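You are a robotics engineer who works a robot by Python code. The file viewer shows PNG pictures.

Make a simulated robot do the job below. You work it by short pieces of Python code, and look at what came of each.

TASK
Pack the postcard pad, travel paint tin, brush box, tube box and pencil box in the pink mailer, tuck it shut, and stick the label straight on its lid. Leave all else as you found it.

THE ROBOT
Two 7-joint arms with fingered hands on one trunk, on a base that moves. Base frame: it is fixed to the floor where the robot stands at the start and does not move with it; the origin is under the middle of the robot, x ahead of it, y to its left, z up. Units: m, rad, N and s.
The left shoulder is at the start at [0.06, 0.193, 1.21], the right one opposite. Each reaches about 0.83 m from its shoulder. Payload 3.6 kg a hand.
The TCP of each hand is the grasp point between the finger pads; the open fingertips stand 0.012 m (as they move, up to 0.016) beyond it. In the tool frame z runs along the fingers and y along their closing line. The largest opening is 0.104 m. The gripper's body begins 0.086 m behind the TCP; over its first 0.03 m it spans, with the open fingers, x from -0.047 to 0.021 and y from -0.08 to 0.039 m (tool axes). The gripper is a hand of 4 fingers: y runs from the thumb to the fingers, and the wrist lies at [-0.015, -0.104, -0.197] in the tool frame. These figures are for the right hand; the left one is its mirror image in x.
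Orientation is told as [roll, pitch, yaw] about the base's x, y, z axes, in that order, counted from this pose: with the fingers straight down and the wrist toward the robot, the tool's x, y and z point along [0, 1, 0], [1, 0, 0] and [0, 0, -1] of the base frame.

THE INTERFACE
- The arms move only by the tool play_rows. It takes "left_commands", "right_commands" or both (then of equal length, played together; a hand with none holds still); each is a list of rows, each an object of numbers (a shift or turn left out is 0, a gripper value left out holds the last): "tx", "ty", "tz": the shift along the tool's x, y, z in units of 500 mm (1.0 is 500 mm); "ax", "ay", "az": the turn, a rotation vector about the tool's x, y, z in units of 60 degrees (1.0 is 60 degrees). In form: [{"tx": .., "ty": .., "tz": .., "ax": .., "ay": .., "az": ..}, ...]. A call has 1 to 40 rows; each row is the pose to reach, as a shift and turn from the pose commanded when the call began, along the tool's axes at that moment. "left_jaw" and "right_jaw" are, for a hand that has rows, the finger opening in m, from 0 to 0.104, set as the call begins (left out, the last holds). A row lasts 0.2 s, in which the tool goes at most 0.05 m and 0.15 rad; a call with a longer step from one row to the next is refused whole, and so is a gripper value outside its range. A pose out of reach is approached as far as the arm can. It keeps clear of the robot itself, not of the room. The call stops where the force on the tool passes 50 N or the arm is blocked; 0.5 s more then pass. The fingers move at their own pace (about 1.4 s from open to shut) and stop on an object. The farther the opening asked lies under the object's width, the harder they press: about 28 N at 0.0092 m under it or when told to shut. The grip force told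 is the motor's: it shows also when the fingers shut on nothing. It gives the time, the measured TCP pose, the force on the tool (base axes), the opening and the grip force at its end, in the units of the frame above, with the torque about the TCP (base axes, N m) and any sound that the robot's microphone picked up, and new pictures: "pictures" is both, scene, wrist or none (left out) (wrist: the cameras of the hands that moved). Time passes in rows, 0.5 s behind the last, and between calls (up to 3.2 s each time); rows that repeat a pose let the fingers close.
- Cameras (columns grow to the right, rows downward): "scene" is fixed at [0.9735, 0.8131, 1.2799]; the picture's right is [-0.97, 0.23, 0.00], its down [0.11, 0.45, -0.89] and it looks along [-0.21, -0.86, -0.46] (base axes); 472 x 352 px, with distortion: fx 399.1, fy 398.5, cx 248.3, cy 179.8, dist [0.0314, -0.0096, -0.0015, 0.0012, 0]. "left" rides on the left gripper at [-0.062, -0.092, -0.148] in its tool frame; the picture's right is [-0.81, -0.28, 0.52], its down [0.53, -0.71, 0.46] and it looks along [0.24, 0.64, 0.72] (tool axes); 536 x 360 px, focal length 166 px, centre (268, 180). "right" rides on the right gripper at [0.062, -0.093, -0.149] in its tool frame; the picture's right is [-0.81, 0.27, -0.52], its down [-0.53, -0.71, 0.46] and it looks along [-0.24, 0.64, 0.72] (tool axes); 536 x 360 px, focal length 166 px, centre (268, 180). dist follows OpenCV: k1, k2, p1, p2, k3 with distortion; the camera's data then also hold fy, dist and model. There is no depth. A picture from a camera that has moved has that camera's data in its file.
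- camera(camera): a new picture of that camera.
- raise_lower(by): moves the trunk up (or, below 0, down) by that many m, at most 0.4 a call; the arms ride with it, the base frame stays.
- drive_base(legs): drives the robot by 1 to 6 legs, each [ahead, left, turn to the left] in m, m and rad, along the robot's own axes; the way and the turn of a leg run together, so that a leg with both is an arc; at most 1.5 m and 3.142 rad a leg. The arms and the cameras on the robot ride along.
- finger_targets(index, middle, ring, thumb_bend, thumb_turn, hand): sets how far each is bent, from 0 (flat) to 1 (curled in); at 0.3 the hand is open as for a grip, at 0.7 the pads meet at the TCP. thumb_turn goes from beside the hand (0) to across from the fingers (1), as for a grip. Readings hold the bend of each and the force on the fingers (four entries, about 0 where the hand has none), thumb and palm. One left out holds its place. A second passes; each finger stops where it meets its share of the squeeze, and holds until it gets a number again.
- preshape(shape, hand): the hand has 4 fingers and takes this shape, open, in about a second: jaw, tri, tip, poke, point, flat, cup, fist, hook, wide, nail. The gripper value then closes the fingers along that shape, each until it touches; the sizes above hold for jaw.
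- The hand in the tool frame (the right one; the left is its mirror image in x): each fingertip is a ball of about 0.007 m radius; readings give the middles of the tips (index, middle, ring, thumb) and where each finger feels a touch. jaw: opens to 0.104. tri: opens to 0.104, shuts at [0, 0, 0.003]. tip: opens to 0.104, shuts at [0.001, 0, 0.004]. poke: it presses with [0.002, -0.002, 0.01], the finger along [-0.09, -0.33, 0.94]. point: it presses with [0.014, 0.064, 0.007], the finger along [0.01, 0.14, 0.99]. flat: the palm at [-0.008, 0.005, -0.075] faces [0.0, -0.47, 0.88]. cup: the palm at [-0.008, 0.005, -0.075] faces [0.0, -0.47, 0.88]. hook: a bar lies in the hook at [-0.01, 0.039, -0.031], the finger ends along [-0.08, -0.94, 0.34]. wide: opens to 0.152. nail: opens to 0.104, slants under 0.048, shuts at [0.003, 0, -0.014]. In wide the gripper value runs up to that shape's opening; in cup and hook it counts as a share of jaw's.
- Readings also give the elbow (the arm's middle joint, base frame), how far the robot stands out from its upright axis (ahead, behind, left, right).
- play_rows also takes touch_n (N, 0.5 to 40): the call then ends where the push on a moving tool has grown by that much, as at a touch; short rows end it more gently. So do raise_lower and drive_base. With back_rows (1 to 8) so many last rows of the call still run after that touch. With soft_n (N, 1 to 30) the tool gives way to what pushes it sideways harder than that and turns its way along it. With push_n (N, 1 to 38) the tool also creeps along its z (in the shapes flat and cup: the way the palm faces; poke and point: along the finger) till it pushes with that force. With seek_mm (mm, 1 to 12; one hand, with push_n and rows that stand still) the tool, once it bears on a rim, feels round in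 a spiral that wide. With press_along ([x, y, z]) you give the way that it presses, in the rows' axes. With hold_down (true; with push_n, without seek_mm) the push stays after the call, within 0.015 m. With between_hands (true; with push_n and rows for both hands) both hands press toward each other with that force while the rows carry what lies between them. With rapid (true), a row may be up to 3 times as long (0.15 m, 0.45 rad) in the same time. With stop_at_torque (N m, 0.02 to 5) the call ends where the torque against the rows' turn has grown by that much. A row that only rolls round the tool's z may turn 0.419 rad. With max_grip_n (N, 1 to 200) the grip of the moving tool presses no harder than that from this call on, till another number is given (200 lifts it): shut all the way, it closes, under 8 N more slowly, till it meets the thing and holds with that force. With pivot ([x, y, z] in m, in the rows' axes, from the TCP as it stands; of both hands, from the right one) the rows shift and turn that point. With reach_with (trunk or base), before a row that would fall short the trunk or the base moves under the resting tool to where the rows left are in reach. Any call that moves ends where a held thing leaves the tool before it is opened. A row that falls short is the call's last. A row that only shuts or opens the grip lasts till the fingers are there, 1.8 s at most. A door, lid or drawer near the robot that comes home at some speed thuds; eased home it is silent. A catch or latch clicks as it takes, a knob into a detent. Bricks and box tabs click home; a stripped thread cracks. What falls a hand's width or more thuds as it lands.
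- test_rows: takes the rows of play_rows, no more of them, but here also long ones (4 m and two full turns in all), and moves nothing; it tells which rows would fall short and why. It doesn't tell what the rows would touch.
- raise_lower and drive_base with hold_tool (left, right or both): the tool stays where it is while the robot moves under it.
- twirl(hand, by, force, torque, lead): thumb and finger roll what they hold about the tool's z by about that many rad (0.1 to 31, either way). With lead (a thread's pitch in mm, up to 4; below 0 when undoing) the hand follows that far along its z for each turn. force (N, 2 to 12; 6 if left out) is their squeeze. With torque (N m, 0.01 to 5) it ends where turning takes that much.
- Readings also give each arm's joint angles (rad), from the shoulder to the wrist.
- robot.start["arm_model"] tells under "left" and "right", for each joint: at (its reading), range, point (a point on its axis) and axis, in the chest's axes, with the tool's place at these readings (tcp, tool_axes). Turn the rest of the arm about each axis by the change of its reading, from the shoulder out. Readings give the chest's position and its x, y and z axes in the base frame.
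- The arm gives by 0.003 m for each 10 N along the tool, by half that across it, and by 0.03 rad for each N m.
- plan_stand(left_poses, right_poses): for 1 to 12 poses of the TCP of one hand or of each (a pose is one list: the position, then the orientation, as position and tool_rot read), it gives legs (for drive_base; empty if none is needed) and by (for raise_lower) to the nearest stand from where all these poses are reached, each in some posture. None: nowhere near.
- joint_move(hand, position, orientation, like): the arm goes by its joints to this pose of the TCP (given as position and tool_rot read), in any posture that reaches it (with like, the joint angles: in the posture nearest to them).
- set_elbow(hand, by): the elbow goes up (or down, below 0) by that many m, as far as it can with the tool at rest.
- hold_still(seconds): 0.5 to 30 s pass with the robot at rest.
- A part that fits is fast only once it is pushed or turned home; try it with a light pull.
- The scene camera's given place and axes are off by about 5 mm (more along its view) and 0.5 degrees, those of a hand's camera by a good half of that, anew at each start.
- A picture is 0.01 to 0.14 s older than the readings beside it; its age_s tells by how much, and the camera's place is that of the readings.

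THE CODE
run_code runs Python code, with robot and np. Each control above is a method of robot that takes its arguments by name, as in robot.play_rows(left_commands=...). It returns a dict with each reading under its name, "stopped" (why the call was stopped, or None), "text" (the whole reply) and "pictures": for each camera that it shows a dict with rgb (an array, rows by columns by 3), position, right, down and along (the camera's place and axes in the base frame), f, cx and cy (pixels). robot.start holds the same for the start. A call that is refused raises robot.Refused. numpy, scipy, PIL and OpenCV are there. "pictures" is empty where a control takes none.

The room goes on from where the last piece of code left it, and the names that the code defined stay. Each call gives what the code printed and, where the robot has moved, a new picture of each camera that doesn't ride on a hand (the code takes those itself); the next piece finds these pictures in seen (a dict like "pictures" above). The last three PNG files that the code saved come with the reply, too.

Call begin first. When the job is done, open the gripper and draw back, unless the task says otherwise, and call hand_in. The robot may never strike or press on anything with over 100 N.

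Request:
begin()

```text
The code runs in /workdir/runs/start0.
clock: 0.0
left_position: [0.5638, 0.1298, 0.8831]
left_tool_rot: [-0.001, 0.002, 0.0]
left_force: [0.5, -0.9, 0.6]
left_moment: [-0.02, -0.01, 0.01]
left_opening: 0.1035
left_finger_force: 0.0
left_shape: jaw
left_bend: [0.3, 0.3, 0.3, 0.3, 0.97]
left_finger forces: [0.0, 0.0, 0.0, 0.0, 0.0, 0.0]
left_fingertips: [[-0.0063, 0.0585, 0.0037], [0.011, 0.0592, 0.004], [0.0282, 0.0598, -0.0004], [0.0001, -0.0592, 0.0021]]
left_joint angles: [0.906, 0.236, -0.375, 1.785, 0.154, -1.543, 0.408]
left_elbow: [0.2268, 0.2544, 0.9538]
right_position: [0.3518, -0.2301, 0.8622]
right_tool_rot: [-0.001, -0.001, 0.0]
right_force: [-0.7, 0.4, 1.3]
right_moment: [-0.01, -0.02, 0.0]
right_opening: 0.1035
right_finger_force: 0.0
right_shape: jaw
right_bend: [0.3, 0.3, 0.3, 0.3, 0.97]
right_finger forces: [0.0, 0.0, 0.1, 0.0, 0.0, 0.0]
right_fingertips: [[0.0064, 0.0576, 0.0024], [-0.0111, 0.0589, 0.0043], [-0.0288, 0.0583, 0.0], [-0.0006, -0.0598, 0.0024]]
right_joint angles: [0.41, 1.239, -0.572, 2.505, 0.316, -1.222, 1.168]
right_elbow: [0.083, -0.4803, 1.0908]
trunk travel left (down, up): [-0.44, 0.096]
robot x, y, heading: [-0.0005, 0.0005, -0.0]
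stands out: [0.64, 0.26, 0.32, 0.554]
chest position: [0.043, -0.0004, 1.2184]
chest axes: [[0.9108, 0.0, -0.4128], [0.0, 1.0, 0.0], [0.4128, 0.0, 0.9108]]
at 0 s; pictures: scene
```

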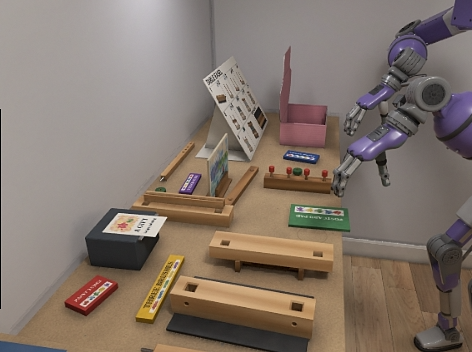

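```python
from PIL import Image
import cv2, json
print(robot.start.keys())
print({k:v for k,v in robot.start.items() if k not in ('pictures','text')})
def save(p,name,s=2):
    im=Image.fromarray(p['rgb']); im=im.resize((im.width*s,im.height*s),Image.LANCZOS); im.save(name)
P={}
for c in ['scene','left','right']:
    r=robot.camera(camera=c); p=r['pictures'][c]; P[c]=p
    print(c,{k:v for k,v in p.items() if k!='rgb'})
    save(p,c+'.png',3 if c=='scene' else 2)
```

```text
dict_keys(['stopped', 'text', 'clock', 'left_position', 'left_tool_rot', 'left_force', 'left_moment', 'left_opening', 'left_finger_force', 'left_shape', 'left_bend', 'left_finger forces', 'left_fingertips', 'left_joint angles', 'left_elbow', 'right_position', 'right_tool_rot', 'right_force', 'right_moment', 'right_opening', 'right_finger_force', 'right_shape', 'right_bend', 'right_finger forces', 'right_fingertips', 'right_joint angles', 'right_elbow', 'trunk travel left (down, up)', 'robot x, y, heading', 'stands out', 'chest position', 'chest axes', 'pictures', 'arm_model'])
{'stopped': None, 'clock': 0.0, 'left_position': [0.5638, 0.1298, 0.8831], 'left_tool_rot': [-0.001, 0.002, 0.0], 'left_force': [0.5, -0.9, 0.6], 'left_moment': [-0.02, -0.01, 0.01], 'left_opening': 0.1035, 'left_finger_force': 0.0, 'left_shape': 'jaw', 'left_bend': [0.3, 0.3, 0.3, 0.3, 0.97], 'left_finger forces': [0.0, 0.0, 0.0, 0.0, 0.0, 0.0], 'left_fingertips': [[-0.0063, 0.0585, 0.0037], [0.011, 0.0592, 0.004], [0.0282, 0.0598, -0.0004], [0.0001, -0.0592, 0.0021]], 'left_joint angles': [0.906, 0.236, -0.375, 1.785, 0.154, -1.543, 0.408], 'left_elbow': [0.2268, 0.2544, 0.9538], 'right_position': [0.3518, -0.2301, 0.8622], 'right_tool_rot': [-0.001, -0.001, 0.0], 'right_force': [-0.7, 0.4, 1.3], 'right_moment': [-0.01, -0.02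, 0.0], 'right_opening': 0.1035, 'right_finger_force': 0.0, 'right_shape': 'jaw', 'right_bend': [0.3, 0.3, 0.3, 0.3, 0.97], 'right_finger forces': [0.0, 0.0, 0.1, 0.0, 0.0, 0.0], 'right_fingertips': [[0.0064, 0.0576, 0.0024], [-0.0111, 0.0589, 0.0043], [-0.0288, 0.0583, 0.0], [-0.0006, -0.0598, 0.0024]], 'right_joint angles': [0.41, 1.239, -0.572, 2.505, 0.316, -1.222, 1.168], 'right_elbow': [0.083, -0.4803, 1.0908], 'trunk travel left (down, up)': [-0.44, 0.096], 'robot x, y, heading': [-0.0005, 0.0005, -0.0], 'stands out': [0.64, 0.26, 0.32, 0.554], 'chest position': [0.043, -0.0004, 1.2184], 'chest axes': [[0.9108, 0.0, -0.4128], [0.0, 1.0, 0.0], [0.4128, 0.0, 0.9108]], 'arm_model': {'left': {'at': [0.9053, 0.2351, -0.37472, 1.78565, 0.15411, -1.54287, 0.40893], 'range': [[-1.15192, 2.96706], [-0.40143, 2.56563], [-2.56563, 2.56563], [0.03491, 2.51327], [-2.86234, 2.86234], [-2.00713, 2.00713], [-3.00197, 3.00197]], 'point': [[0.02, 0.1246, 0.0], [0.02, 0.1926, 0.0], [0.0916, 0.2144, -0.0562], [0.2774, 0.2549, -0.1675], [0.3459, 0.2227, -0.1074], [0.4367, 0.1449, 0.0476], [0.485, 0.1449, 0.0213]], 'axis': [[0.0, -1.0, 0.0], [0.6174, 0.0, 0.7866], [-0.765, -0.233, 0.6004], [-0.0555, -0.905, -0.4218], [-0.4638, 0.3975, -0.7917], [-0.1905, -0.9175, -0.349], [-0.8778, 0.0, 0.479]], 'slides': [False, False, False, False, False, False, False], 'tcp': [0.6133, 0.1299, -0.0889], 'tool_axes': [[0.0, 1.0, 0.0], [0.9108, 0.0, 0.4128], [0.4128, 0.0, -0.9108]]}, 'right': {'at': [0.4098, 1.23866, -0.57299, 2.5049, 0.31608, -1.22243, 1.16745], 'range': [[-1.15192, 2.96706], [-0.40143, 2.56563], [-2.56563, 2.56563], [0.03491, 2.51327], [-2.86234, 2.86234], [-2.00713, 2.00713], [-3.00197, 3.00197]], 'point': [[0.02, -0.1246, 0.0], [0.02, -0.1926, 0.0], [0.0322, -0.2811, -0.028], [0.089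, -0.4824, -0.0972], [0.1579, -0.4149, -0.0909], [0.2509, -0.2455, -0.0595], [0.2993, -0.2455, -0.0858]], 'axis': [[0.0, -1.0, 0.0], [-0.9172, 0.0, -0.3984], [0.1299, -0.9454, -0.299], [0.1808, -0.2739, 0.9446], [0.4752, 0.8652, 0.16], [0.4394, -0.3909, 0.8088], [0.8787, 0.0002, -0.4774]], 'slides': [False, False, False, False, False, False, False], 'tcp': [0.4277, -0.2305, -0.1958], 'tool_axes': [[-0.001, 1.0, -0.0014], [0.9101, 0.0015, 0.4145], [0.4145, -0.0009, -0.9101]]}}}
scene {'position': array([0.9735, 0.8131, 1.2799]), 'right': array([-0.9727,  0.232 ,  0.    ]), 'down': array([ 0.1065,  0.4466, -0.8884]), 'along': array([-0.2061, -0.8641, -0.4591]), 'f': 399.1, 'cx': 248.3, 'cy': 179.8, 'fy': 398.5, 'dist': array([ 0.0314, -0.0096, -0.0015,  0.0012,  0.    ]), 'model': 'radial', 'age_s': 0.096}
left {'position': array([0.4713, 0.0663, 1.0296]), 'right': array([-0.2767, -0.8103, -0.5167]), 'down': array([-0.7123,  0.5338, -0.4558]), 'along': array([ 0.6451,  0.2419, -0.7248]), 'f': 166.1, 'cx': 268.0, 'cy': 180.0, 'age_s': 0.083}
right {'position': array([ 0.2572, -0.1685,  1.0105]), 'right': array([ 0.2755, -0.8095,  0.5185]), 'down': array([-0.712 , -0.5343, -0.4557]), 'along': array([ 0.6459, -0.2437, -0.7236]), 'f': 166.1, 'cx': 268.0, 'cy': 180.0, 'age_s': 0.094}
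at 0 s; pictures: scene.png, left.png, right.png
```

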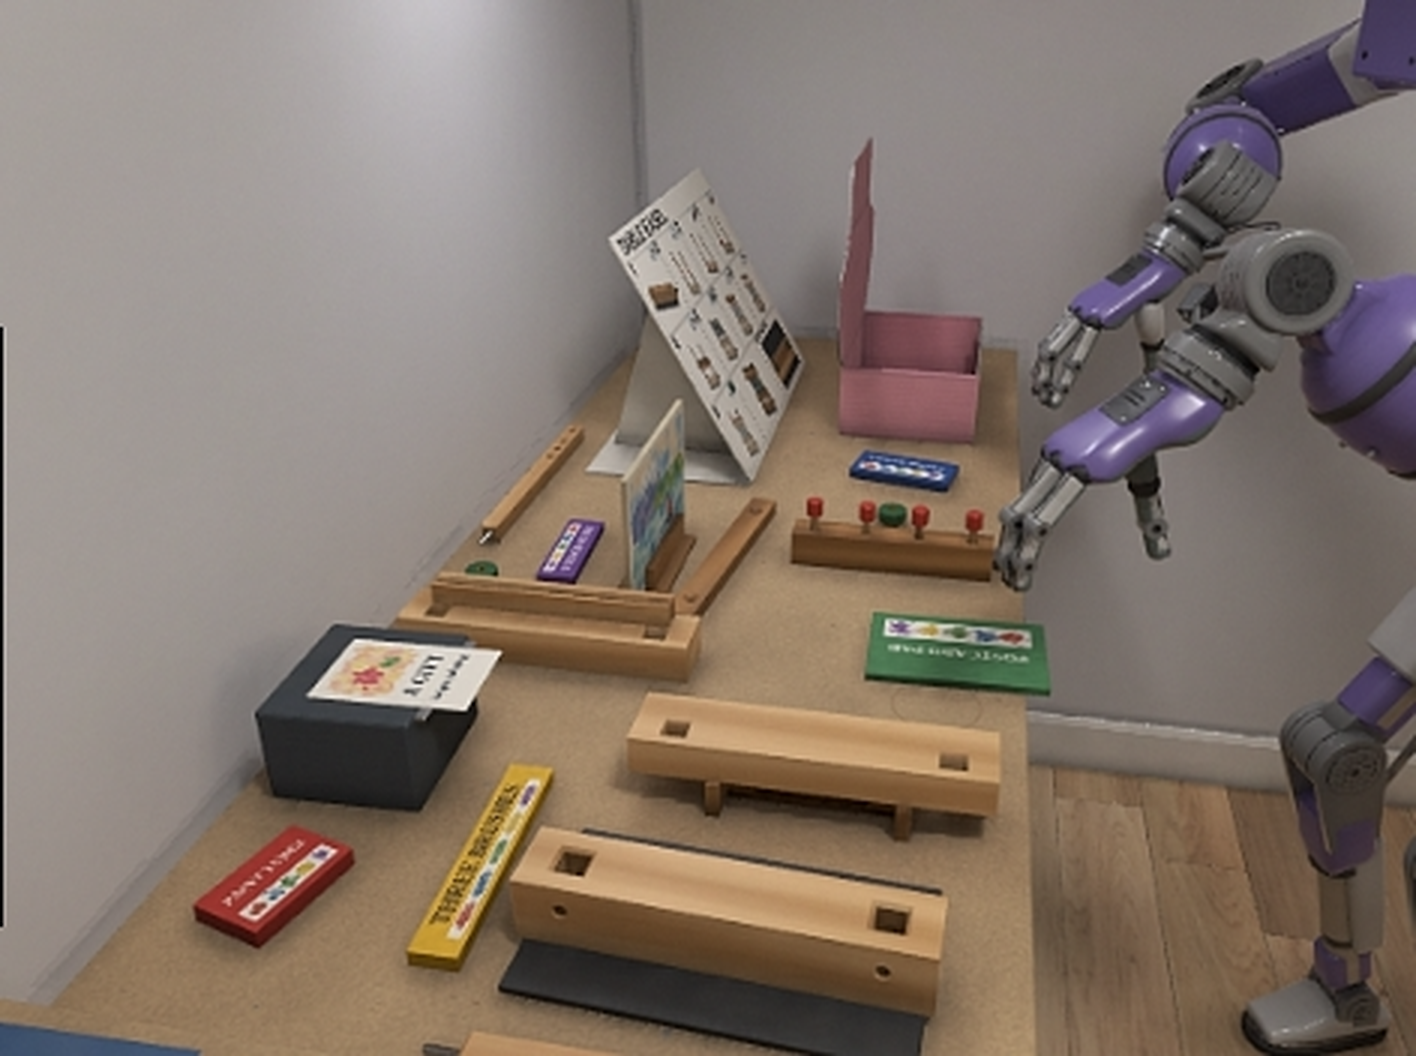

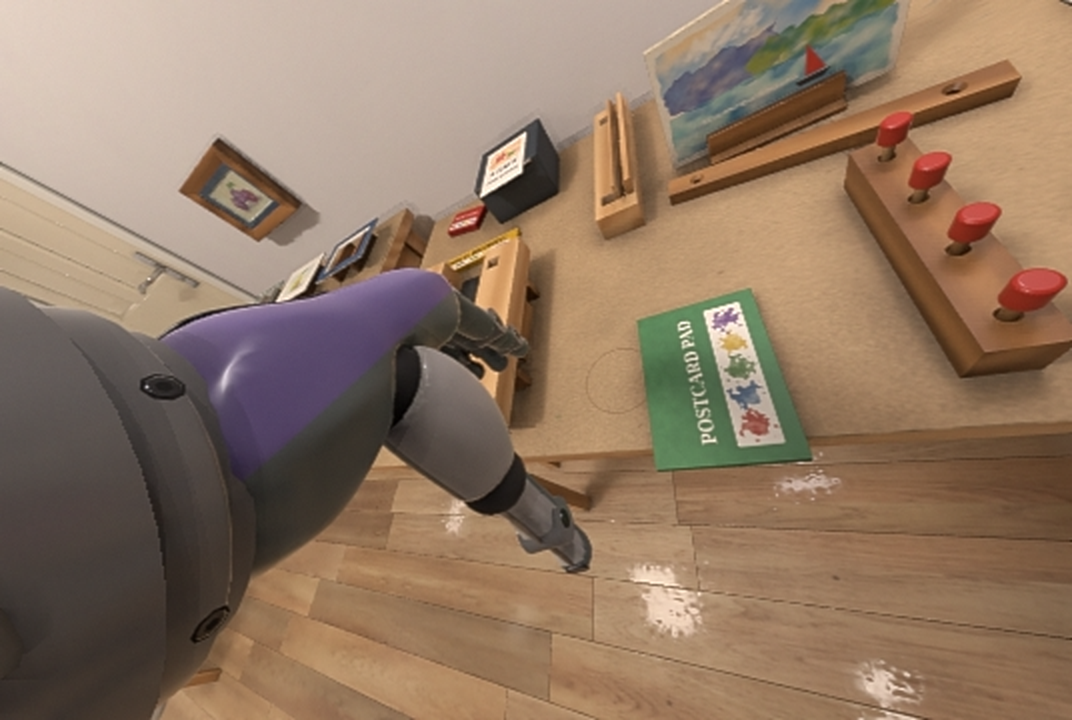

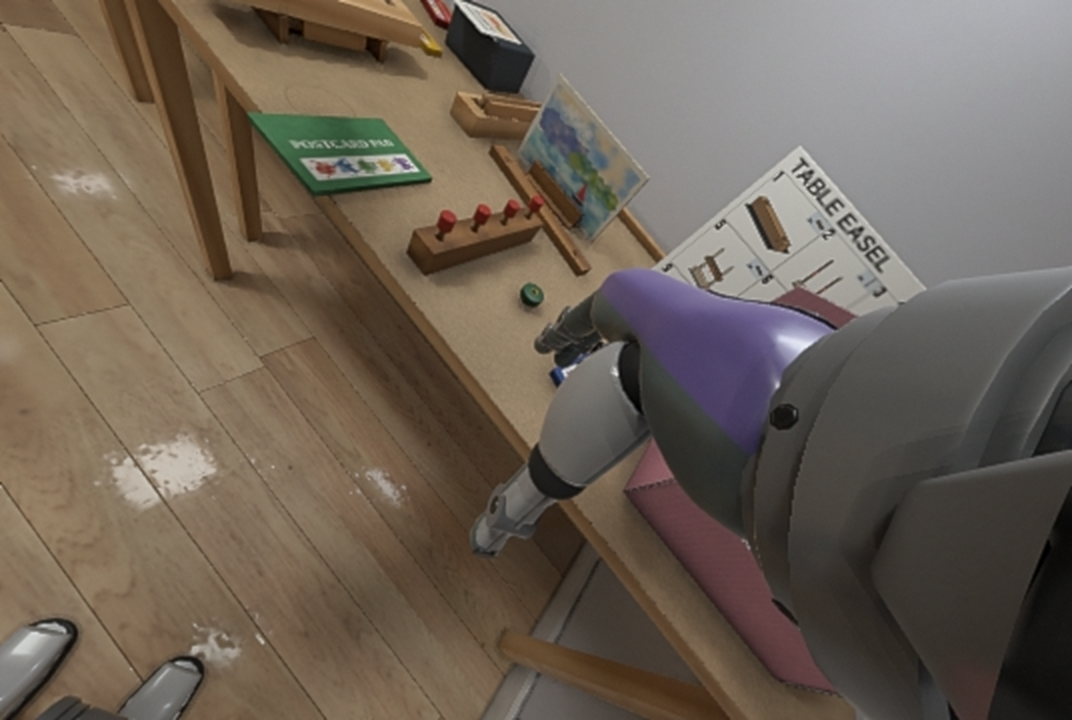

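```python
from scipy.spatial.transform import Rotation as Rot
import time
np.set_printoptions(precision=4,suppress=True,linewidth=160)
R0=np.array([[0,1,0],[1,0,0],[0,0,-1.]]).T
def rpy2R(r): return Rot.from_euler('xyz',r).as_matrix()@R0
def R2rpy(R): return Rot.from_matrix(R@R0.T).as_euler('xyz')
def ray(p,u,v):
    if 'dist' in p and p['dist'] is not None:
        K=np.array([[p['f'],0,p['cx']],[0,p.get('fy',p['f']),p['cy']],[0,0,1]])
        x,y=cv2.undistortPoints(np.array([[[u,v]]],float),K,np.array(p['dist']))[0,0]
    else: x,y=(u-p['cx'])/p['f'],(v-p['cy'])/p['f']
    d=x*np.array(p['right'])+y*np.array(p['down'])+np.array(p['along'])
    return np.array(p['position']),d/np.linalg.norm(d)
def proj(p,X):
    X=np.atleast_2d(X)-p['position']
    c=np.stack([X@p['right'],X@p['down'],X@p['along']],1)
    if 'dist' in p and p['dist'] is not None:
        K=np.array([[p['f'],0,p['cx']],[0,p.get('fy',p['f']),p['cy']],[0,0,1]])
        return cv2.projectPoints(c,np.zeros(3),np.zeros(3),K,np.array(p['dist']))[0][:,0]
    return np.stack([c[:,0]/c[:,2]*p['f']+p['cx'],c[:,1]/c[:,2]*p['f']+p['cy']],1)
def onz(p,u,v,z,s=1):
    o,d=ray(p,(u+.5)/s-.5,(v+.5)/s-.5); return o+d*(z-o[2])/d[2]
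def tri(obs):
    A=np.zeros((3,3));b=np.zeros(3);rs=[]
    for p,u,v,s in obs:
        o,d=ray(p,(u+.5)/s-.5,(v+.5)/s-.5);M=np.eye(3)-np.outer(d,d);A+=M;b+=M@o;rs.append((o,M))
    X=np.linalg.solve(A,b); return X,np.array([np.linalg.norm(M@(X-o)) for o,M in rs])
S,L,Rr=P['scene'],P['left'],P['right']
for s,l,r in [((865,676),(638,320),(383,119)),((873,613),(751,289),(431,178)),((1046,624),(811,459),(314,192)),((1051,690),(657,470),(249,113))]:
    print(tri([(S,*s,3),(L,*l,2),(Rr,*r,2)]))
def crop(p,box,name,s=6):
    im=Image.fromarray(p['rgb']).crop(box); im=im.resize((im.width*s,im.height*s),Image.BICUBIC); im.save(name)
crop(S,(250,30,350,170),'a.png',7)
crop(S,(50,160,220,330),'b.png',6)
```

```text
(array([0.6937, 0.0472, 0.7425]), array([0.0043, 0.0057, 0.0033]))
(array([ 0.6541, -0.0445,  0.7433]), array([0.0043, 0.0068, 0.0042]))
(array([0.517 , 0.01  , 0.7432]), array([0.0029, 0.0035, 0.0024]))
(array([0.5564, 0.1028, 0.742 ]), array([0.0021, 0.0031, 0.0031]))
at 0 s; pictures: a.png, b.png
```

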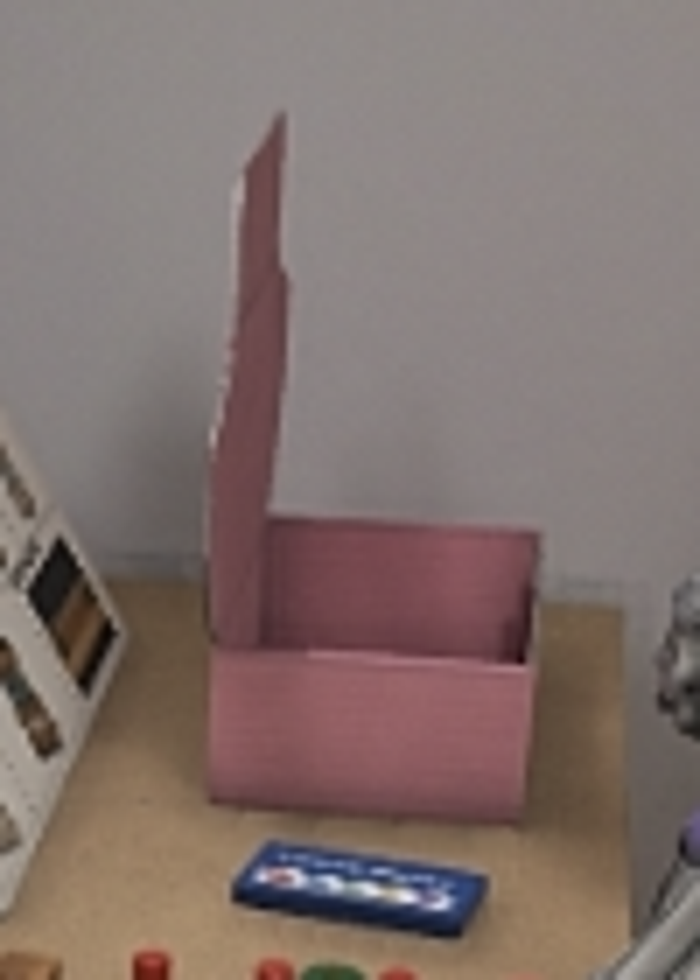

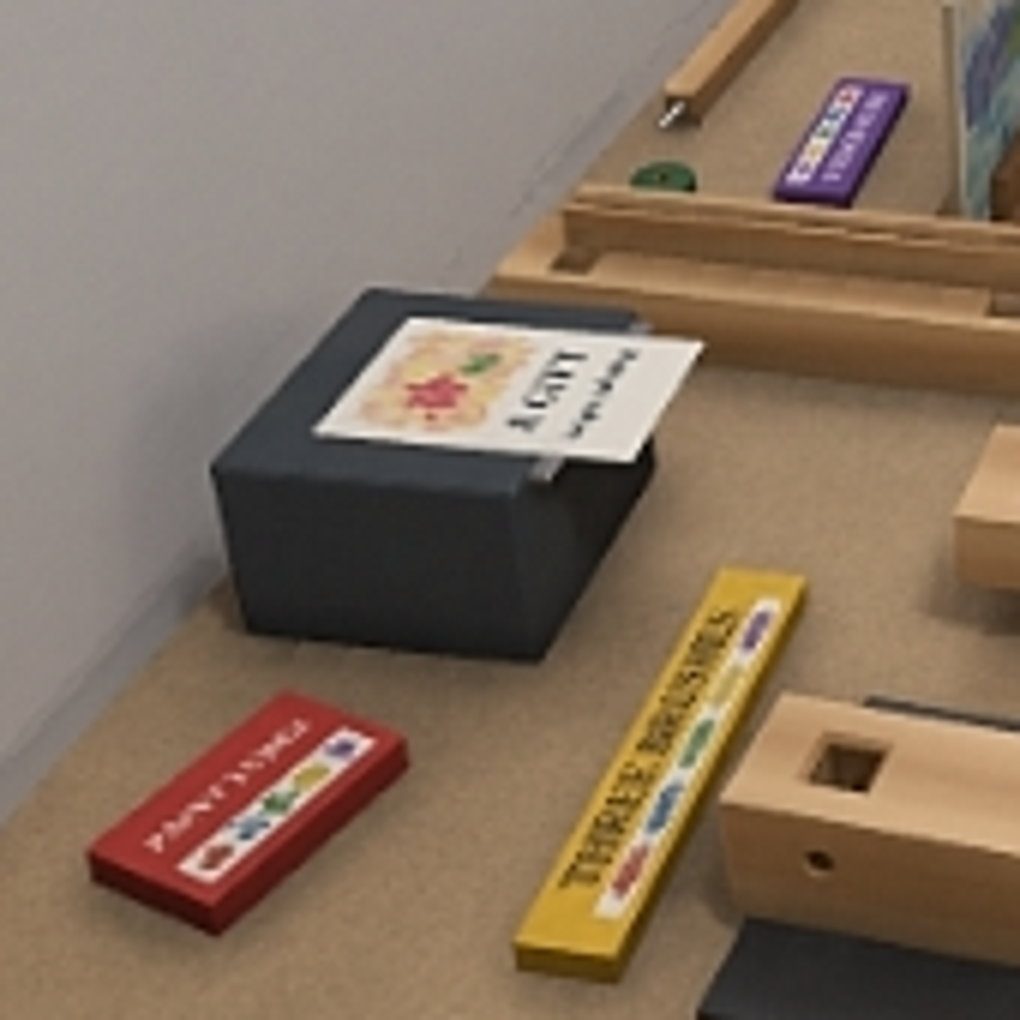

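```python
zt=0.735
def pp(name,pts,z,p=S,s=3):
    X=np.array([onz(p,u,v,z,s) for u,v in pts]); print(name); print(X[:,:2].round(3).tolist(), 'sides',[round(float(np.linalg.norm(X[i]-X[(i+1)%len(X)])),3) for i in range(len(X))]); return X
pp('blue',[(863,451),(959,462),(949,482),(850,468)],zt+.013)
pp('purple',[(570,519),(604,522),(574,573),(538,572)],zt+.013)
pp('yellow',[(513,765),(553,768),(459,958),(408,954)],zt+.013)
pp('red',[(294,826),(353,849),(258,935),(195,905)],zt+.013)
pp('mailer base',[(840,434),(973,443)],zt)
pp('table',[(1018,351),(1031,1050),(640,345),(50,1000)],zt)
pp('dispenser base',[(273,795),(421,809),(477,712)],zt)
pp('knobrack',[(792,561),(992,581)],zt)
pp('picture',[(632,590),(686,530)],zt)
pp('instr',[(587,470),(752,481),(805,362)],zt)
pp('wood1',[(627,738),(648,693),(1000,732),(999,785)],zt+.06)
pp('wood2',[(510,882),(541,826),(947,896),(937,965)],zt+.05)
for z in [.80,.81,.82,.83]:
    pp('mailer rim %.2f'%z,[(840,368),(978,375),(982,318),(865,311)],z)
    pp('label',[(308,698),(354,639),(502,650),(469,710)],z)
print(tri([(S,308,698,3),(L,525,133,2)]),tri([(S,502,650,3),(L,479,200,2)]))
```

```text
blue
[[0.555, -0.372], [0.462, -0.317], [0.493, -0.27], [0.584, -0.33]] sides [0.108, 0.057, 0.109, 0.051]
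purple
[[0.895, -0.274], [0.863, -0.26], [0.904, -0.161], [0.936, -0.171]] sides [0.035, 0.107, 0.033, 0.111]
yellow
[[0.976, 0.112], [0.949, 0.122], [1.017, 0.284], [1.046, 0.274]] sides [0.029, 0.176, 0.03, 0.177]
red
[[1.12, 0.143], [1.081, 0.175], [1.132, 0.238], [1.171, 0.204]] sides [0.05, 0.081, 0.053, 0.079]
mailer base
[[0.555, -0.456], [0.412, -0.393]] sides [0.157, 0.157]
table
[[0.216, -0.694], [0.719, 0.409], [0.735, -0.848], [1.243, 0.248]] sides [1.212, 1.257, 1.208, 1.393]
dispenser base
[[1.141, 0.089], [1.041, 0.129], [0.999, 0.022]] sides [0.108, 0.115, 0.157]
knobrack
[[0.696, -0.16], [0.526, -0.079]] sides [0.188, 0.188]
picture
[[0.854, -0.14], [0.782, -0.249]] sides [0.13, 0.13]
instr
[[0.862, -0.421], [0.689, -0.349], [0.523, -0.72]] sides [0.187, 0.406, 0.452]
wood1
[[0.9, 0.162], [0.878, 0.113], [0.655, 0.213], [0.679, 0.265]] sides [0.054, 0.244, 0.057, 0.244]
wood2
[[0.984, 0.27], [0.963, 0.225], [0.743, 0.339], [0.767, 0.385]] sides [0.049, 0.248, 0.052, 0.246]
mailer rim 0.80
[[0.542, -0.506], [0.391, -0.443], [0.294, -0.656], [0.437, -0.725]] sides [0.164, 0.234, 0.159, 0.243]
label
[[1.109, 0.072], [1.082, -0.001], [0.975, 0.04], [1.001, 0.112]] sides [0.078, 0.115, 0.077, 0.115]
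mailer rim 0.81
[[0.551, -0.478], [0.403, -0.417], [0.308, -0.625], [0.448, -0.693]] sides [0.161, 0.229, 0.156, 0.238]
label
[[1.106, 0.087], [1.08, 0.016], [0.975, 0.056], [1.001, 0.127]] sides [0.076, 0.112, 0.075, 0.113]
mailer rim 0.82
[[0.56, -0.451], [0.415, -0.39], [0.322, -0.595], [0.46, -0.661]] sides [0.157, 0.224, 0.153, 0.233]
label
[[1.103, 0.103], [1.078, 0.033], [0.975, 0.073], [1.0, 0.142]] sides [0.074, 0.11, 0.073, 0.11]
mailer rim 0.83
[[0.569, -0.423], [0.427, -0.364], [0.336, -0.564], [0.471, -0.629]] sides [0.154, 0.219, 0.149, 0.228]
label
[[1.101, 0.118], [1.075, 0.05], [0.975, 0.089], [0.999, 0.156]] sides [0.073, 0.108, 0.072, 0.108]
(array([1.1213, 0.0206, 0.7881]), array([0.0184, 0.0184])) (array([0.9711, 0.1208, 0.839 ]), array([0.0101, 0.0101]))
at 0 s; pictures: none, as the robot has not moved
```

```python
TH=np.radians(-24.5)
def Rz(a): return Rot.from_euler('z',a).as_matrix()
def Rx(a): return Rot.from_euler('x',a).as_matrix()
def Ry(a): return Rot.from_euler('y',a).as_matrix()
RT=Rz(TH)
def w2t(X): return np.array(X)@RT
def t2w(X): return np.array(X)@RT.T
for uv in [(1031,765),(1260,790)]: print('wall',w2t(onz(S,*uv,0,3)))
for uv in [(1018,351),(1031,1050),(1024,700),(640,345),(50,1000),(400,597)]: print('table',w2t(onz(S,*uv,zt,3)))
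last=robot.start
def upd(r):
    global last
    if 'left_position' in r: last=r
    return r
def pose(h):
    "bench frame"
    return w2t(last[h+'_position']), RT.T@rpy2R(last[h+'_tool_rot'])
def E(roll=0,pitch=0,yaw=0): return rpy2R(np.radians([roll,pitch,yaw]))
def st(h=None,full=False):
    for k in ([h] if h else ['left','right']):
        p,R=pose(k); print(k,'p',p.round(4),'rpy',np.degrees(R2rpy(R)).round(1),'F',w2t(last[k+'_force']).round(1),'M',w2t(last[k+'_moment']).round(2),'open',last[k+'_opening'],'gf',last[k+'_finger_force'],'ff',last[k+'_finger forces'])
        if full: print('   q',last[k+'_joint angles'],'elbow',w2t(last[k+'_elbow']).round(3),'tips',last[k+'_fingertips'],'bend',last[k+'_bend'])
    if last.get('stopped'): print('STOPPED',last['stopped'])
    if full:
        b=last['robot x, y, heading']; print('base',w2t([b[0],b[1],0])[:2],np.degrees(b[2]-TH),'trunk',last['trunk travel left (down, up)'],'chest',w2t(last['chest position']),'out',last['stands out'])
def row(p0,R0_,p,R):
    t=R0_.T@(p-p0)/0.5; a=Rot.from_matrix(R0_.T@R).as_rotvec()/np.radians(60)
    return dict(tx=float(t[0]),ty=float(t[1]),tz=float(t[2]),ax=float(a[0]),ay=float(a[1]),az=float(a[2]))
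def interp(p0,Ra,wps,step=0.03,rstep=0.1):
    out=[];p,R=p0,Ra
    for q,Q in wps:
        q=p if q is None else np.array(q,float); Q=R if Q is None else Q
        rv=Rot.from_matrix(R.T@Q).as_rotvec()
        n=max(1,int(np.ceil(max(np.linalg.norm(q-p)/step,np.linalg.norm(rv)/rstep))))
        for i in range(1,n+1): out.append((p+(q-p)*i/n,R@Rot.from_rotvec(rv*i/n).as_matrix()))
        p,R=q,Q
    return out
def extra(r):
    t=r['text'].split('\n')
    keys=('clock','left_','right_','trunk travel','robot x','stands out','chest ')
    x=[l for l in t if l.strip() and not l.startswith(keys)]
    if x: print('  >>',' | '.join(x))
def path(h,wps,step=0.03,rstep=0.1,jaw=None,hold=0,quiet=False,**kw):
    p0,Ra=pose(h); seq=interp(p0,Ra,wps,step,rstep); seq+= [seq[-1]]*hold
    while seq:
        p0,Ra=pose(h); ch,seq=seq[:40],seq[40:]
        a={h+'_commands':[row(p0,Ra,*s) for s in ch]}
        if jaw is not None: a[h+'_jaw']=jaw
        r=upd(robot.play_rows(**a,**kw)); extra(r)
        if r['stopped']: break
    if not quiet: st(h)
    return r
def go(h,p=None,R=None,**kw): return path(h,[(p,R)],**kw)
def rel(h,d,**kw): return go(h,pose(h)[0]+np.array(d),None,**kw)
def test(h,wps):
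    p0,Ra=pose(h); seq=interp(p0,Ra,wps,0.08,0.3)
    r=robot.test_rows(**{h+'_commands':[row(p0,Ra,*s) for s in seq]}); print(r['text']); return r
def wp(p,R): return [float(x) for x in list(t2w(p))+list(R2rpy(RT@R))]
def jm(h,p,R,**kw):
    w=wp(p,R); r=upd(robot.joint_move(hand=h,position=w[:3],orientation=w[3:],**kw)); extra(r); st(h); return r
def tcam(p):
    q=dict(p)
    for k in ['position','right','down','along']: q[k]=w2t(p[k])
    return q
PICS={}
def cam(c,name=None,s=2):
    r=upd(robot.camera(camera=c)); p=tcam(r['pictures'][c])
    if name: PICS[name]=p; save(p,name+'.png',s)
    return p
ST=tcam(S)
st(full=True)
for n,q in dict(blue=(0.523,-0.322),purple=(0.9,-0.217),yellow=(0.997,0.198),red=(1.126,0.19),label=(1.04,0.088),pad=(0.605,0.029),pic1=(0.854,-0.14),pic2=(0.782,-0.249),in1=(0.862,-0.421),in2=(0.689,-0.349),in3=(0.523,-0.72)).items(): print(n,w2t([*q,0])[:2])
```

```text
wall [ 0.3877 -0.5603  0.    ]
wall [ 0.0202 -0.5669  0.    ]
table [ 0.4847 -0.5417  0.735 ]
table [0.4844 0.6702 0.735 ]
table [0.4842 0.3357 0.735 ]
table [ 1.0203 -0.4666  0.735 ]
table [1.0283 0.7411 0.735 ]
table [1.0376 0.2793 0.735 ]
left p [0.4592 0.3519 0.8831] rpy [-0.1  0.1 24.5] F [ 0.8 -0.6  0.6] M [-0.01 -0.02  0.01] open 0.1035 gf 0.0 ff [0.0, 0.0, 0.0, 0.0, 0.0, 0.0]
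   q [0.906, 0.236, -0.375, 1.785, 0.154, -1.543, 0.408] elbow [0.101 0.326 0.954] tips [[-0.0063, 0.0585, 0.0037], [0.011, 0.0592, 0.004], [0.0282, 0.0598, -0.0004], [0.0001, -0.0592, 0.0021]] bend [0.3, 0.3, 0.3, 0.3, 0.97]
right p [ 0.4155 -0.0635  0.8622] rpy [-0.1 -0.1 24.5] F [-0.8  0.1  1.3] M [-0.   -0.02  0.  ] open 0.1035 gf 0.0 ff [0.0, 0.0, 0.1, 0.0, 0.0, 0.0]
   q [0.41, 1.239, -0.572, 2.505, 0.316, -1.222, 1.168] elbow [ 0.275 -0.403  1.091] tips [[0.0064, 0.0576, 0.0024], [-0.0111, 0.0589, 0.0043], [-0.0288, 0.0583, 0.0], [-0.0006, -0.0598, 0.0024]] bend [0.3, 0.3, 0.3, 0.3, 0.97]
base [-0.0007  0.0002] 24.5 trunk [-0.44, 0.096] chest [0.0393 0.0175 1.2184] out [0.64, 0.26, 0.32, 0.554]
blue [ 0.6094 -0.0761]
purple [0.909  0.1758]
yellow [0.8251 0.5936]
red [0.9458 0.6398]
label [0.9099 0.5114]
pad [0.5385 0.2773]
pic1 [0.8352 0.2268]
pic2 [0.8148 0.0977]
in1 [ 0.959  -0.0256]
in2 [ 0.7717 -0.0319]
in3 [ 0.7745 -0.4383]
at 0 s; pictures: none, as the robot has not moved
```

```python
rel('left',[-0.05,0,0.14])
go('right',w2t([0.45,-0.2,1.02]))
r=upd(robot.set_elbow(hand='right',by=-0.15)); extra(r); st(full=True)
```

```text
>> left joints allow a turn about the tool's z of: [3.665, -2.094]
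left p [0.4085 0.3509 1.0242] rpy [-0.1  0.  24.5] F [0.5 0.1 0.2] M [ 0.02 -0.01  0.03] open 0.1035 gf 0.1 ff [0.0, 0.0, 0.0, 0.0, 0.0, 0.1]
  >> right joints allow a turn about the tool's z of: [1.745, -4.014]
right p [0.4932 0.0041 1.0212] rpy [-0.1  0.1 24.5] F [-0.8 -0.   0.2] M [-0.03  0.02  0.02] open 0.1037 gf 0.2 ff [0.1, 0.0, 0.1, 0.0, 0.0, 0.0]
  >> right hand out of reach, approached as far as the arm can: row 1
left p [0.4084 0.3511 1.0241] rpy [-0.1  0.1 24.5] F [ 0.3 -0.2 -0.1] M [-0.02  0.01  0.  ] open 0.1035 gf 0.0 ff [0.0, 0.0, 0.0, 0.0, 0.0, 0.0]
   q [1.114, 0.297, -0.307, 2.082, 0.326, -2.009, 0.45] elbow [0.132 0.365 0.996] tips [[-0.0063, 0.0585, 0.0037], [0.011, 0.0592, 0.004], [0.0282, 0.0598, -0.0004], [0.0001, -0.0592, 0.0021]] bend [0.3, 0.3, 0.3, 0.3, 0.97]
right p [0.4931 0.0041 1.0211] rpy [ 0.2 -0.2 24.6] F [-0.2 -0.6  0.6] M [-0.05  0.01  0.01] open 0.1037 gf 0.0 ff [0.1, 0.0, 0.0, 0.0, 0.0, 0.0]
   q [0.981, 0.604, -0.243, 2.349, 0.621, -1.997, 0.637] elbow [ 0.355 -0.239  1.004] tips [[0.0064, 0.0576, 0.0024], [-0.0111, 0.0589, 0.0043], [-0.0288, 0.0583, 0.0], [-0.0006, -0.0598, 0.0024]] bend [0.3, 0.3, 0.3, 0.3, 0.97]
base [-0.0007  0.0002] 24.5 trunk [-0.44, 0.096] chest [0.0393 0.0178 1.2182] out [0.594, 0.26, 0.34, 0.436]
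at 4 s; pictures: scene
```

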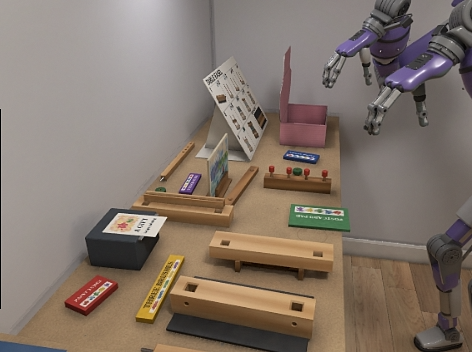

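```python
def base():
    b=last['robot x, y, heading']; return w2t([b[0],b[1],0])[:2], b[2]-TH
def drive_to(x,y,hd=0,**kw):
    b,h=base(); d=Rz(h).T@np.array([x-b[0],y-b[1],0]); dh=np.radians(hd)-h
    legs=[]
    if np.linalg.norm(d)>0.003: legs.append([float(d[0]),float(d[1]),0.])
    if abs(dh)>0.005: legs.append([0.,0.,float(dh)])
    r=upd(robot.drive_base(legs=legs,**kw)); extra(r); st(full=True); return r
drive_to(0,0,0)
cam('left','l1');cam('right','r1')
```

```text
left p [0.5162 0.1556 1.0248] rpy [0.  0.  0.6] F [-1.2  0.5 -0.6] M [-0.02 -0.01  0.02] open 0.1035 gf 0.1 ff [0.0, 0.0, 0.0, 0.1, 0.0, 0.0]
   q [1.114, 0.297, -0.307, 2.08, 0.326, -2.011, 0.45] elbow [0.271 0.277 0.995] tips [[-0.0063, 0.0585, 0.0037], [0.011, 0.0592, 0.004], [0.0282, 0.0598, -0.0004], [0.0001, -0.0592, 0.0021]] bend [0.3, 0.3, 0.3, 0.3, 0.97]
right p [ 0.4521 -0.1964  1.0219] rpy [ 0.1 -0.1  0.6] F [0. 0. 0.] M [ 0.05 -0.01  0.01] open 0.1037 gf 0.0 ff [0.0, 0.1, 0.1, 0.0, 0.0, 0.0]
   q [0.983, 0.607, -0.246, 2.351, 0.621, -1.997, 0.639] elbow [ 0.229 -0.362  1.003] tips [[0.0064, 0.0576, 0.0024], [-0.0111, 0.0589, 0.0043], [-0.0288, 0.0583, 0.0], [-0.0006, -0.0598, 0.0024]] bend [0.3, 0.3, 0.3, 0.3, 0.97]
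base [-0.0014  0.0006] 0.4357726045054248 trunk [-0.44, 0.096] chest [0.0423 0.0002 1.2181] out [0.594, 0.26, 0.34, 0.438]
at 6 s; pictures: scene, l1.png, r1.png
```

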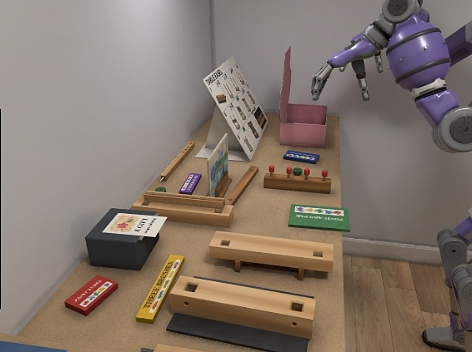

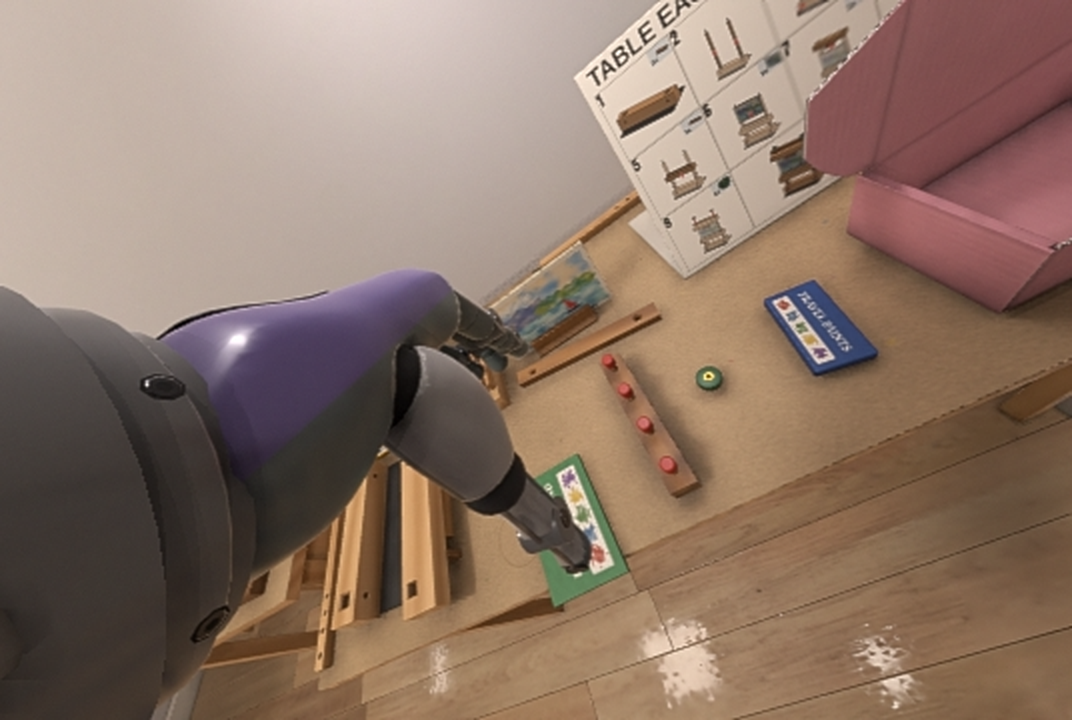

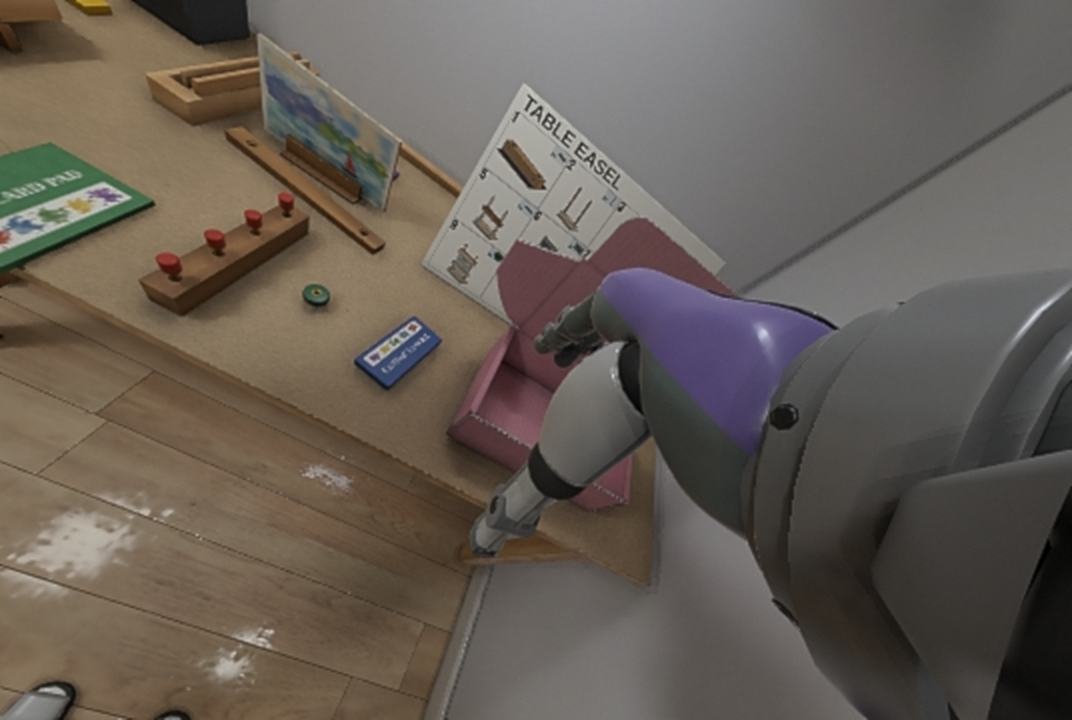

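```python
from scipy.optimize import least_squares
AM=robot.start['arm_model']
def rv2R(a,t):
    K=np.array([[0,-a[2],a[1]],[a[2],0,-a[0]],[-a[1],a[0],0]]); return np.eye(3)+np.sin(t)*K+(1-np.cos(t))*K@K
def fk_c(h,q):
    m=AM[h];R=np.eye(3);t=np.zeros(3);pts=[]
    for i in range(7):
        a=np.array(m['axis'][i]);a/=np.linalg.norm(a);c=np.array(m['point'][i])
        pts.append(R@c+t)
        Ri=rv2R(a,q[i]-m['at'][i]); t=R@(c-Ri@c)+t; R=R@Ri
    return R@np.array(m['tcp'])+t, R@np.array(m['tool_axes']).T, np.array(pts)
def chest():
    return w2t(last['chest position']), RT.T@np.array(last['chest axes']).T
def fk(h,q,ch=None):
    c,C=ch or chest(); p,R,pts=fk_c(h,q); return c+C@p,C@R,c+pts@C.T
for h in ['left','right']:
    p,R,pts=fk(h,last[h+'_joint angles']); print(p-pose(h)[0],np.abs(R-pose(h)[1]).max()); print(pts)
def ik(h,p,R,q0=None,ch=None,w=0.003,margin=0.05,qref=None):
    rg=np.array(AM[h]['range']); lo,hi=rg[:,0]+margin,rg[:,1]-margin
    q0=np.clip(np.array(last[h+'_joint angles'] if q0 is None else q0,float),lo+1e-3,hi-1e-3)
    qr=q0 if qref is None else np.array(qref)
    def f(q):
        a,A,_=fk(h,q,ch); return np.r_[(a-p),0.2*Rot.from_matrix(R.T@A).as_rotvec(),w*(q-qr)]
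    s=least_squares(f,q0,bounds=(lo,hi),xtol=1e-5,ftol=1e-5); e=f(s.x)
    return s.x,np.linalg.norm(e[:3]),np.linalg.norm(e[3:6])/0.2,fk(h,s.x,ch)[2][3]
def chk(h,p,R,**kw):
    q,e,er,el=ik(h,np.array(p,float),R,**kw); print(h,np.round(p,3),np.degrees(R2rpy(R)).round(0),'q',q.round(2),'err %.3f %.3f'%(e,er),'elbow',el.round(3)); return q
chk('right',[0.35,-0.3,0.9],E(0,-20,0))
chk('right',[0.42,-0.38,1.02],E(0,-15,-20))
chk('left',[0.48,-0.05,1.0],E(0,-10,-15))
chk('right',[0.25,-0.27,0.72],E(0,0,0))
```

```text
[ 0.0004 -0.0002  0.0004] 0.002607747059748622
[[0.0594 0.1249 1.2099]
 [0.0587 0.1929 1.2099]
 [0.1153 0.2209 1.1408]
 [0.2706 0.2778 0.9951]
 [0.334  0.2454 1.0604]
 [0.4123 0.1688 1.2226]
 [0.4453 0.1692 1.1787]]
[-0.0001 -0.0003  0.0006] 0.0017652179383786414
[[ 0.0617 -0.1242  1.2098]
 [ 0.0624 -0.1922  1.2098]
 [ 0.1036 -0.2452  1.1445]
 [ 0.2256 -0.3628  1.0038]
 [ 0.2832 -0.3199  1.0685]
 [ 0.3472 -0.213   1.2195]
 [ 0.3804 -0.2126  1.1756]]
right [ 0.35 -0.3   0.9 ] [  0. -20.   0.] q [-0.19  0.3   0.52  2.46  0.68 -0.95 -0.1 ] err 0.013 0.048 elbow [-0.085 -0.299  0.955]
right [ 0.42 -0.38  1.02] [  0. -15. -20.] q [ 0.44  0.6   0.48  2.45  0.47 -1.71  0.38] err 0.000 0.000 elbow [ 0.093 -0.378  0.96 ]
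left [ 0.48 -0.05  1.  ] [ -0. -10. -15.] q [ 1.06  0.03 -0.76  2.09  0.05 -1.82  0.57] err 0.000 0.000 elbow [0.262 0.184 0.971]
right [ 0.25 -0.27  0.72] [0. 0. 0.] q [-0.43  0.51  0.07  2.23  0.15 -0.73  0.4 ] err 0.000 0.001 elbow [-0.122 -0.347  1.009]
at 6 s; pictures: none, as the robot has not moved
```

```python
go('right',[0.45,-0.40,1.0],E(0,-10,-25)); st('right',True)
go('left',[0.52,-0.03,0.98],E(0,-5,-20)); st('left',True)
cam('left','l2');cam('right','r2')
```

```text
>> right joints allow a turn about the tool's z of: [0.698, -4.014]
right p [ 0.4485 -0.3974  1.    ] rpy [  0.2 -10.3 -24.9] F [-0.2 -0.5 -0.2] M [ 0.03 -0.01  0.02] open 0.1037 gf 0.0 ff [0.0, 0.0, 0.1, 0.1, 0.0, 0.0]
right p [ 0.4485 -0.3974  1.    ] rpy [  0.2 -10.3 -24.9] F [-0.2 -0.5 -0.2] M [ 0.03 -0.01  0.02] open 0.1037 gf 0.0 ff [0.0, 0.0, 0.1, 0.1, 0.0, 0.0]
   q [0.358, 0.983, 0.295, 2.281, 0.574, -1.536, 0.787] elbow [ 0.081 -0.456  1.043] tips [[0.0064, 0.0576, 0.0024], [-0.0111, 0.0589, 0.0043], [-0.0288, 0.0583, 0.0], [-0.0006, -0.0598, 0.0024]] bend [0.3, 0.3, 0.3, 0.3, 0.97]
base [-0.0014  0.0006] 0.5503641635315896 trunk [-0.44, 0.096] chest [0.0423 0.0003 1.218 ] out [0.594, 0.26, 0.34, 0.534]
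  >> left joints allow a turn about the tool's z of: [2.793, -0.698]
left p [ 0.5215 -0.0329  0.9809] rpy [  0.5  -4.8 -20. ] F [ 0.6 -0.1 -0.1] M [-0.03  0.02 -0.03] open 0.1035 gf 0.1 ff [0.1, 0.1, 0.0, 0.1, 0.0, 0.1]
left p [ 0.5215 -0.0329  0.9809] rpy [  0.5  -4.8 -20. ] F [ 0.6 -0.1 -0.1] M [-0.03  0.02 -0.03] open 0.1035 gf 0.1 ff [0.1, 0.1, 0.0, 0.1, 0.0, 0.1]
   q [1.257, 0.208, -0.841, 1.906, 0.386, -1.651, 0.648] elbow [0.301 0.238 1.014] tips [[-0.0063, 0.0585, 0.0037], [0.011, 0.0592, 0.004], [0.0282, 0.0598, -0.0004], [0.0001, -0.0592, 0.0021]] bend [0.3, 0.3, 0.3, 0.3, 0.97]
base [-0.0014  0.0006] 0.5503641635315896 trunk [-0.44, 0.096] chest [ 0.042  -0.0002  1.2182] out [0.598, 0.26, 0.302, 0.535]
at 10 s; pictures: scene, l2.png, r2.png
```

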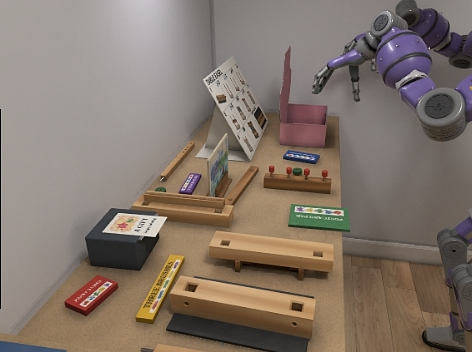

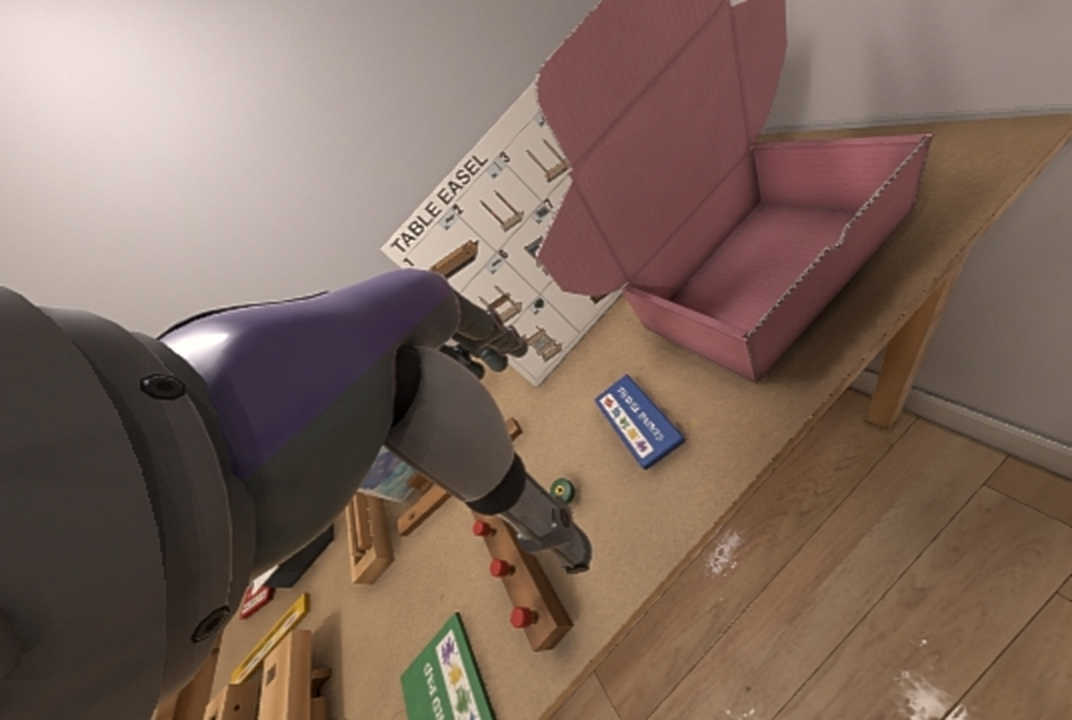

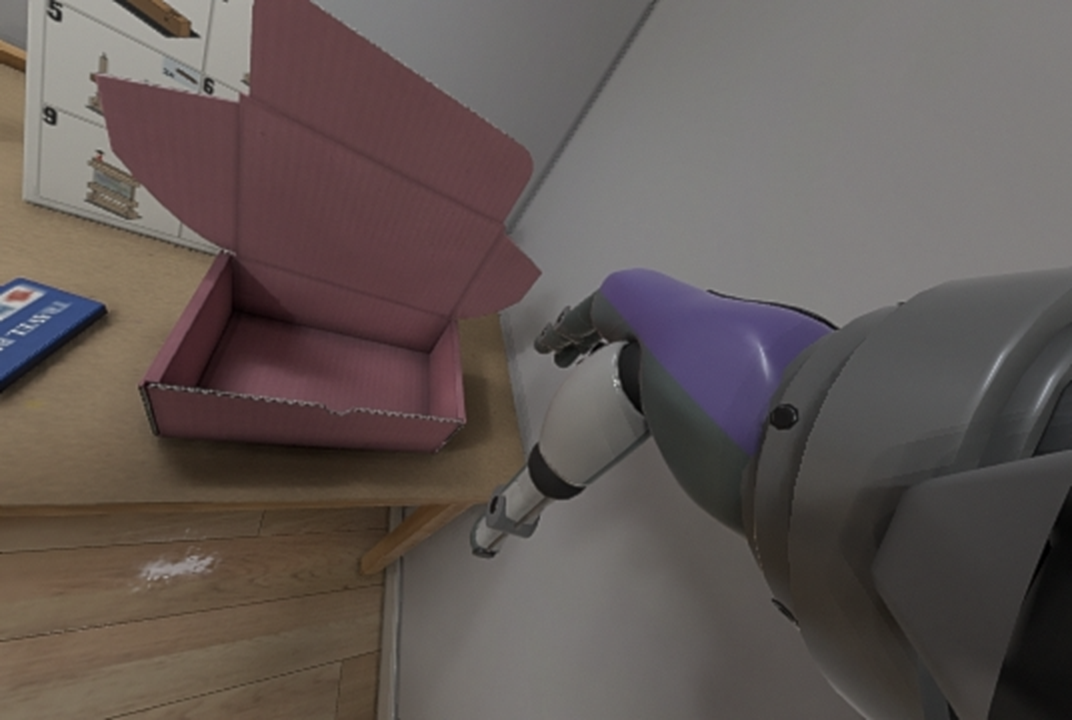

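```python
from PIL import ImageDraw
def zoom(p,box,name,s=4,grid=20,pts=None,gain=1.0,lines=None):
    a=np.clip(p['rgb'].astype(float)*gain,0,255).astype(np.uint8)
    im=Image.fromarray(a).crop(box); im=im.resize((im.width*s,im.height*s),Image.BICUBIC); d=ImageDraw.Draw(im)
    if grid:
        for u in range((box[0]//grid+1)*grid,box[2],grid):
            x=(u-box[0]+.5)*s; d.line([(x,0),(x,8)],fill=(255,255,0)); d.text((x+2,8),str(u),fill=(255,255,0))
        for v in range((box[1]//grid+1)*grid,box[3],grid):
            y=(v-box[1]+.5)*s; d.line([(0,y),(8,y)],fill=(255,255,0)); d.text((10,y-4),str(v),fill=(255,255,0))
    f=lambda X:[((u-box[0]+.5)*s,(v-box[1]+.5)*s) for u,v in proj(p,np.array(X,float))]
    if pts is not None:
        for x,y in f(pts): d.ellipse([x-3,y-3,x+3,y+3],outline=(0,255,0))
    if lines is not None:
        for l in lines: d.line(f(l),fill=(0,255,255))
    im.save(name+'.png'); ZM[name]=(p,box,s)
ZM={}
def zo(name,x,y):
    p,box,s=ZM[name]; return (p,box[0]+x/s-.5,box[1]+y/s-.5,1)
def zz(name,x,y,z):
    p,u,v,_=zo(name,x,y); return onz(p,u,v,z)
zoom(PICS['r2'],(30,0,290,240),'za',4,gain=1.5)
zoom(PICS['l2'],(250,0,480,210),'zb',5,gain=1.2)
zoom(tcam(seen['scene']),(265,35,345,160),'zc',8,gain=1.2)
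```

```text
at 10 s; pictures: za.png, zb.png, zc.png
```

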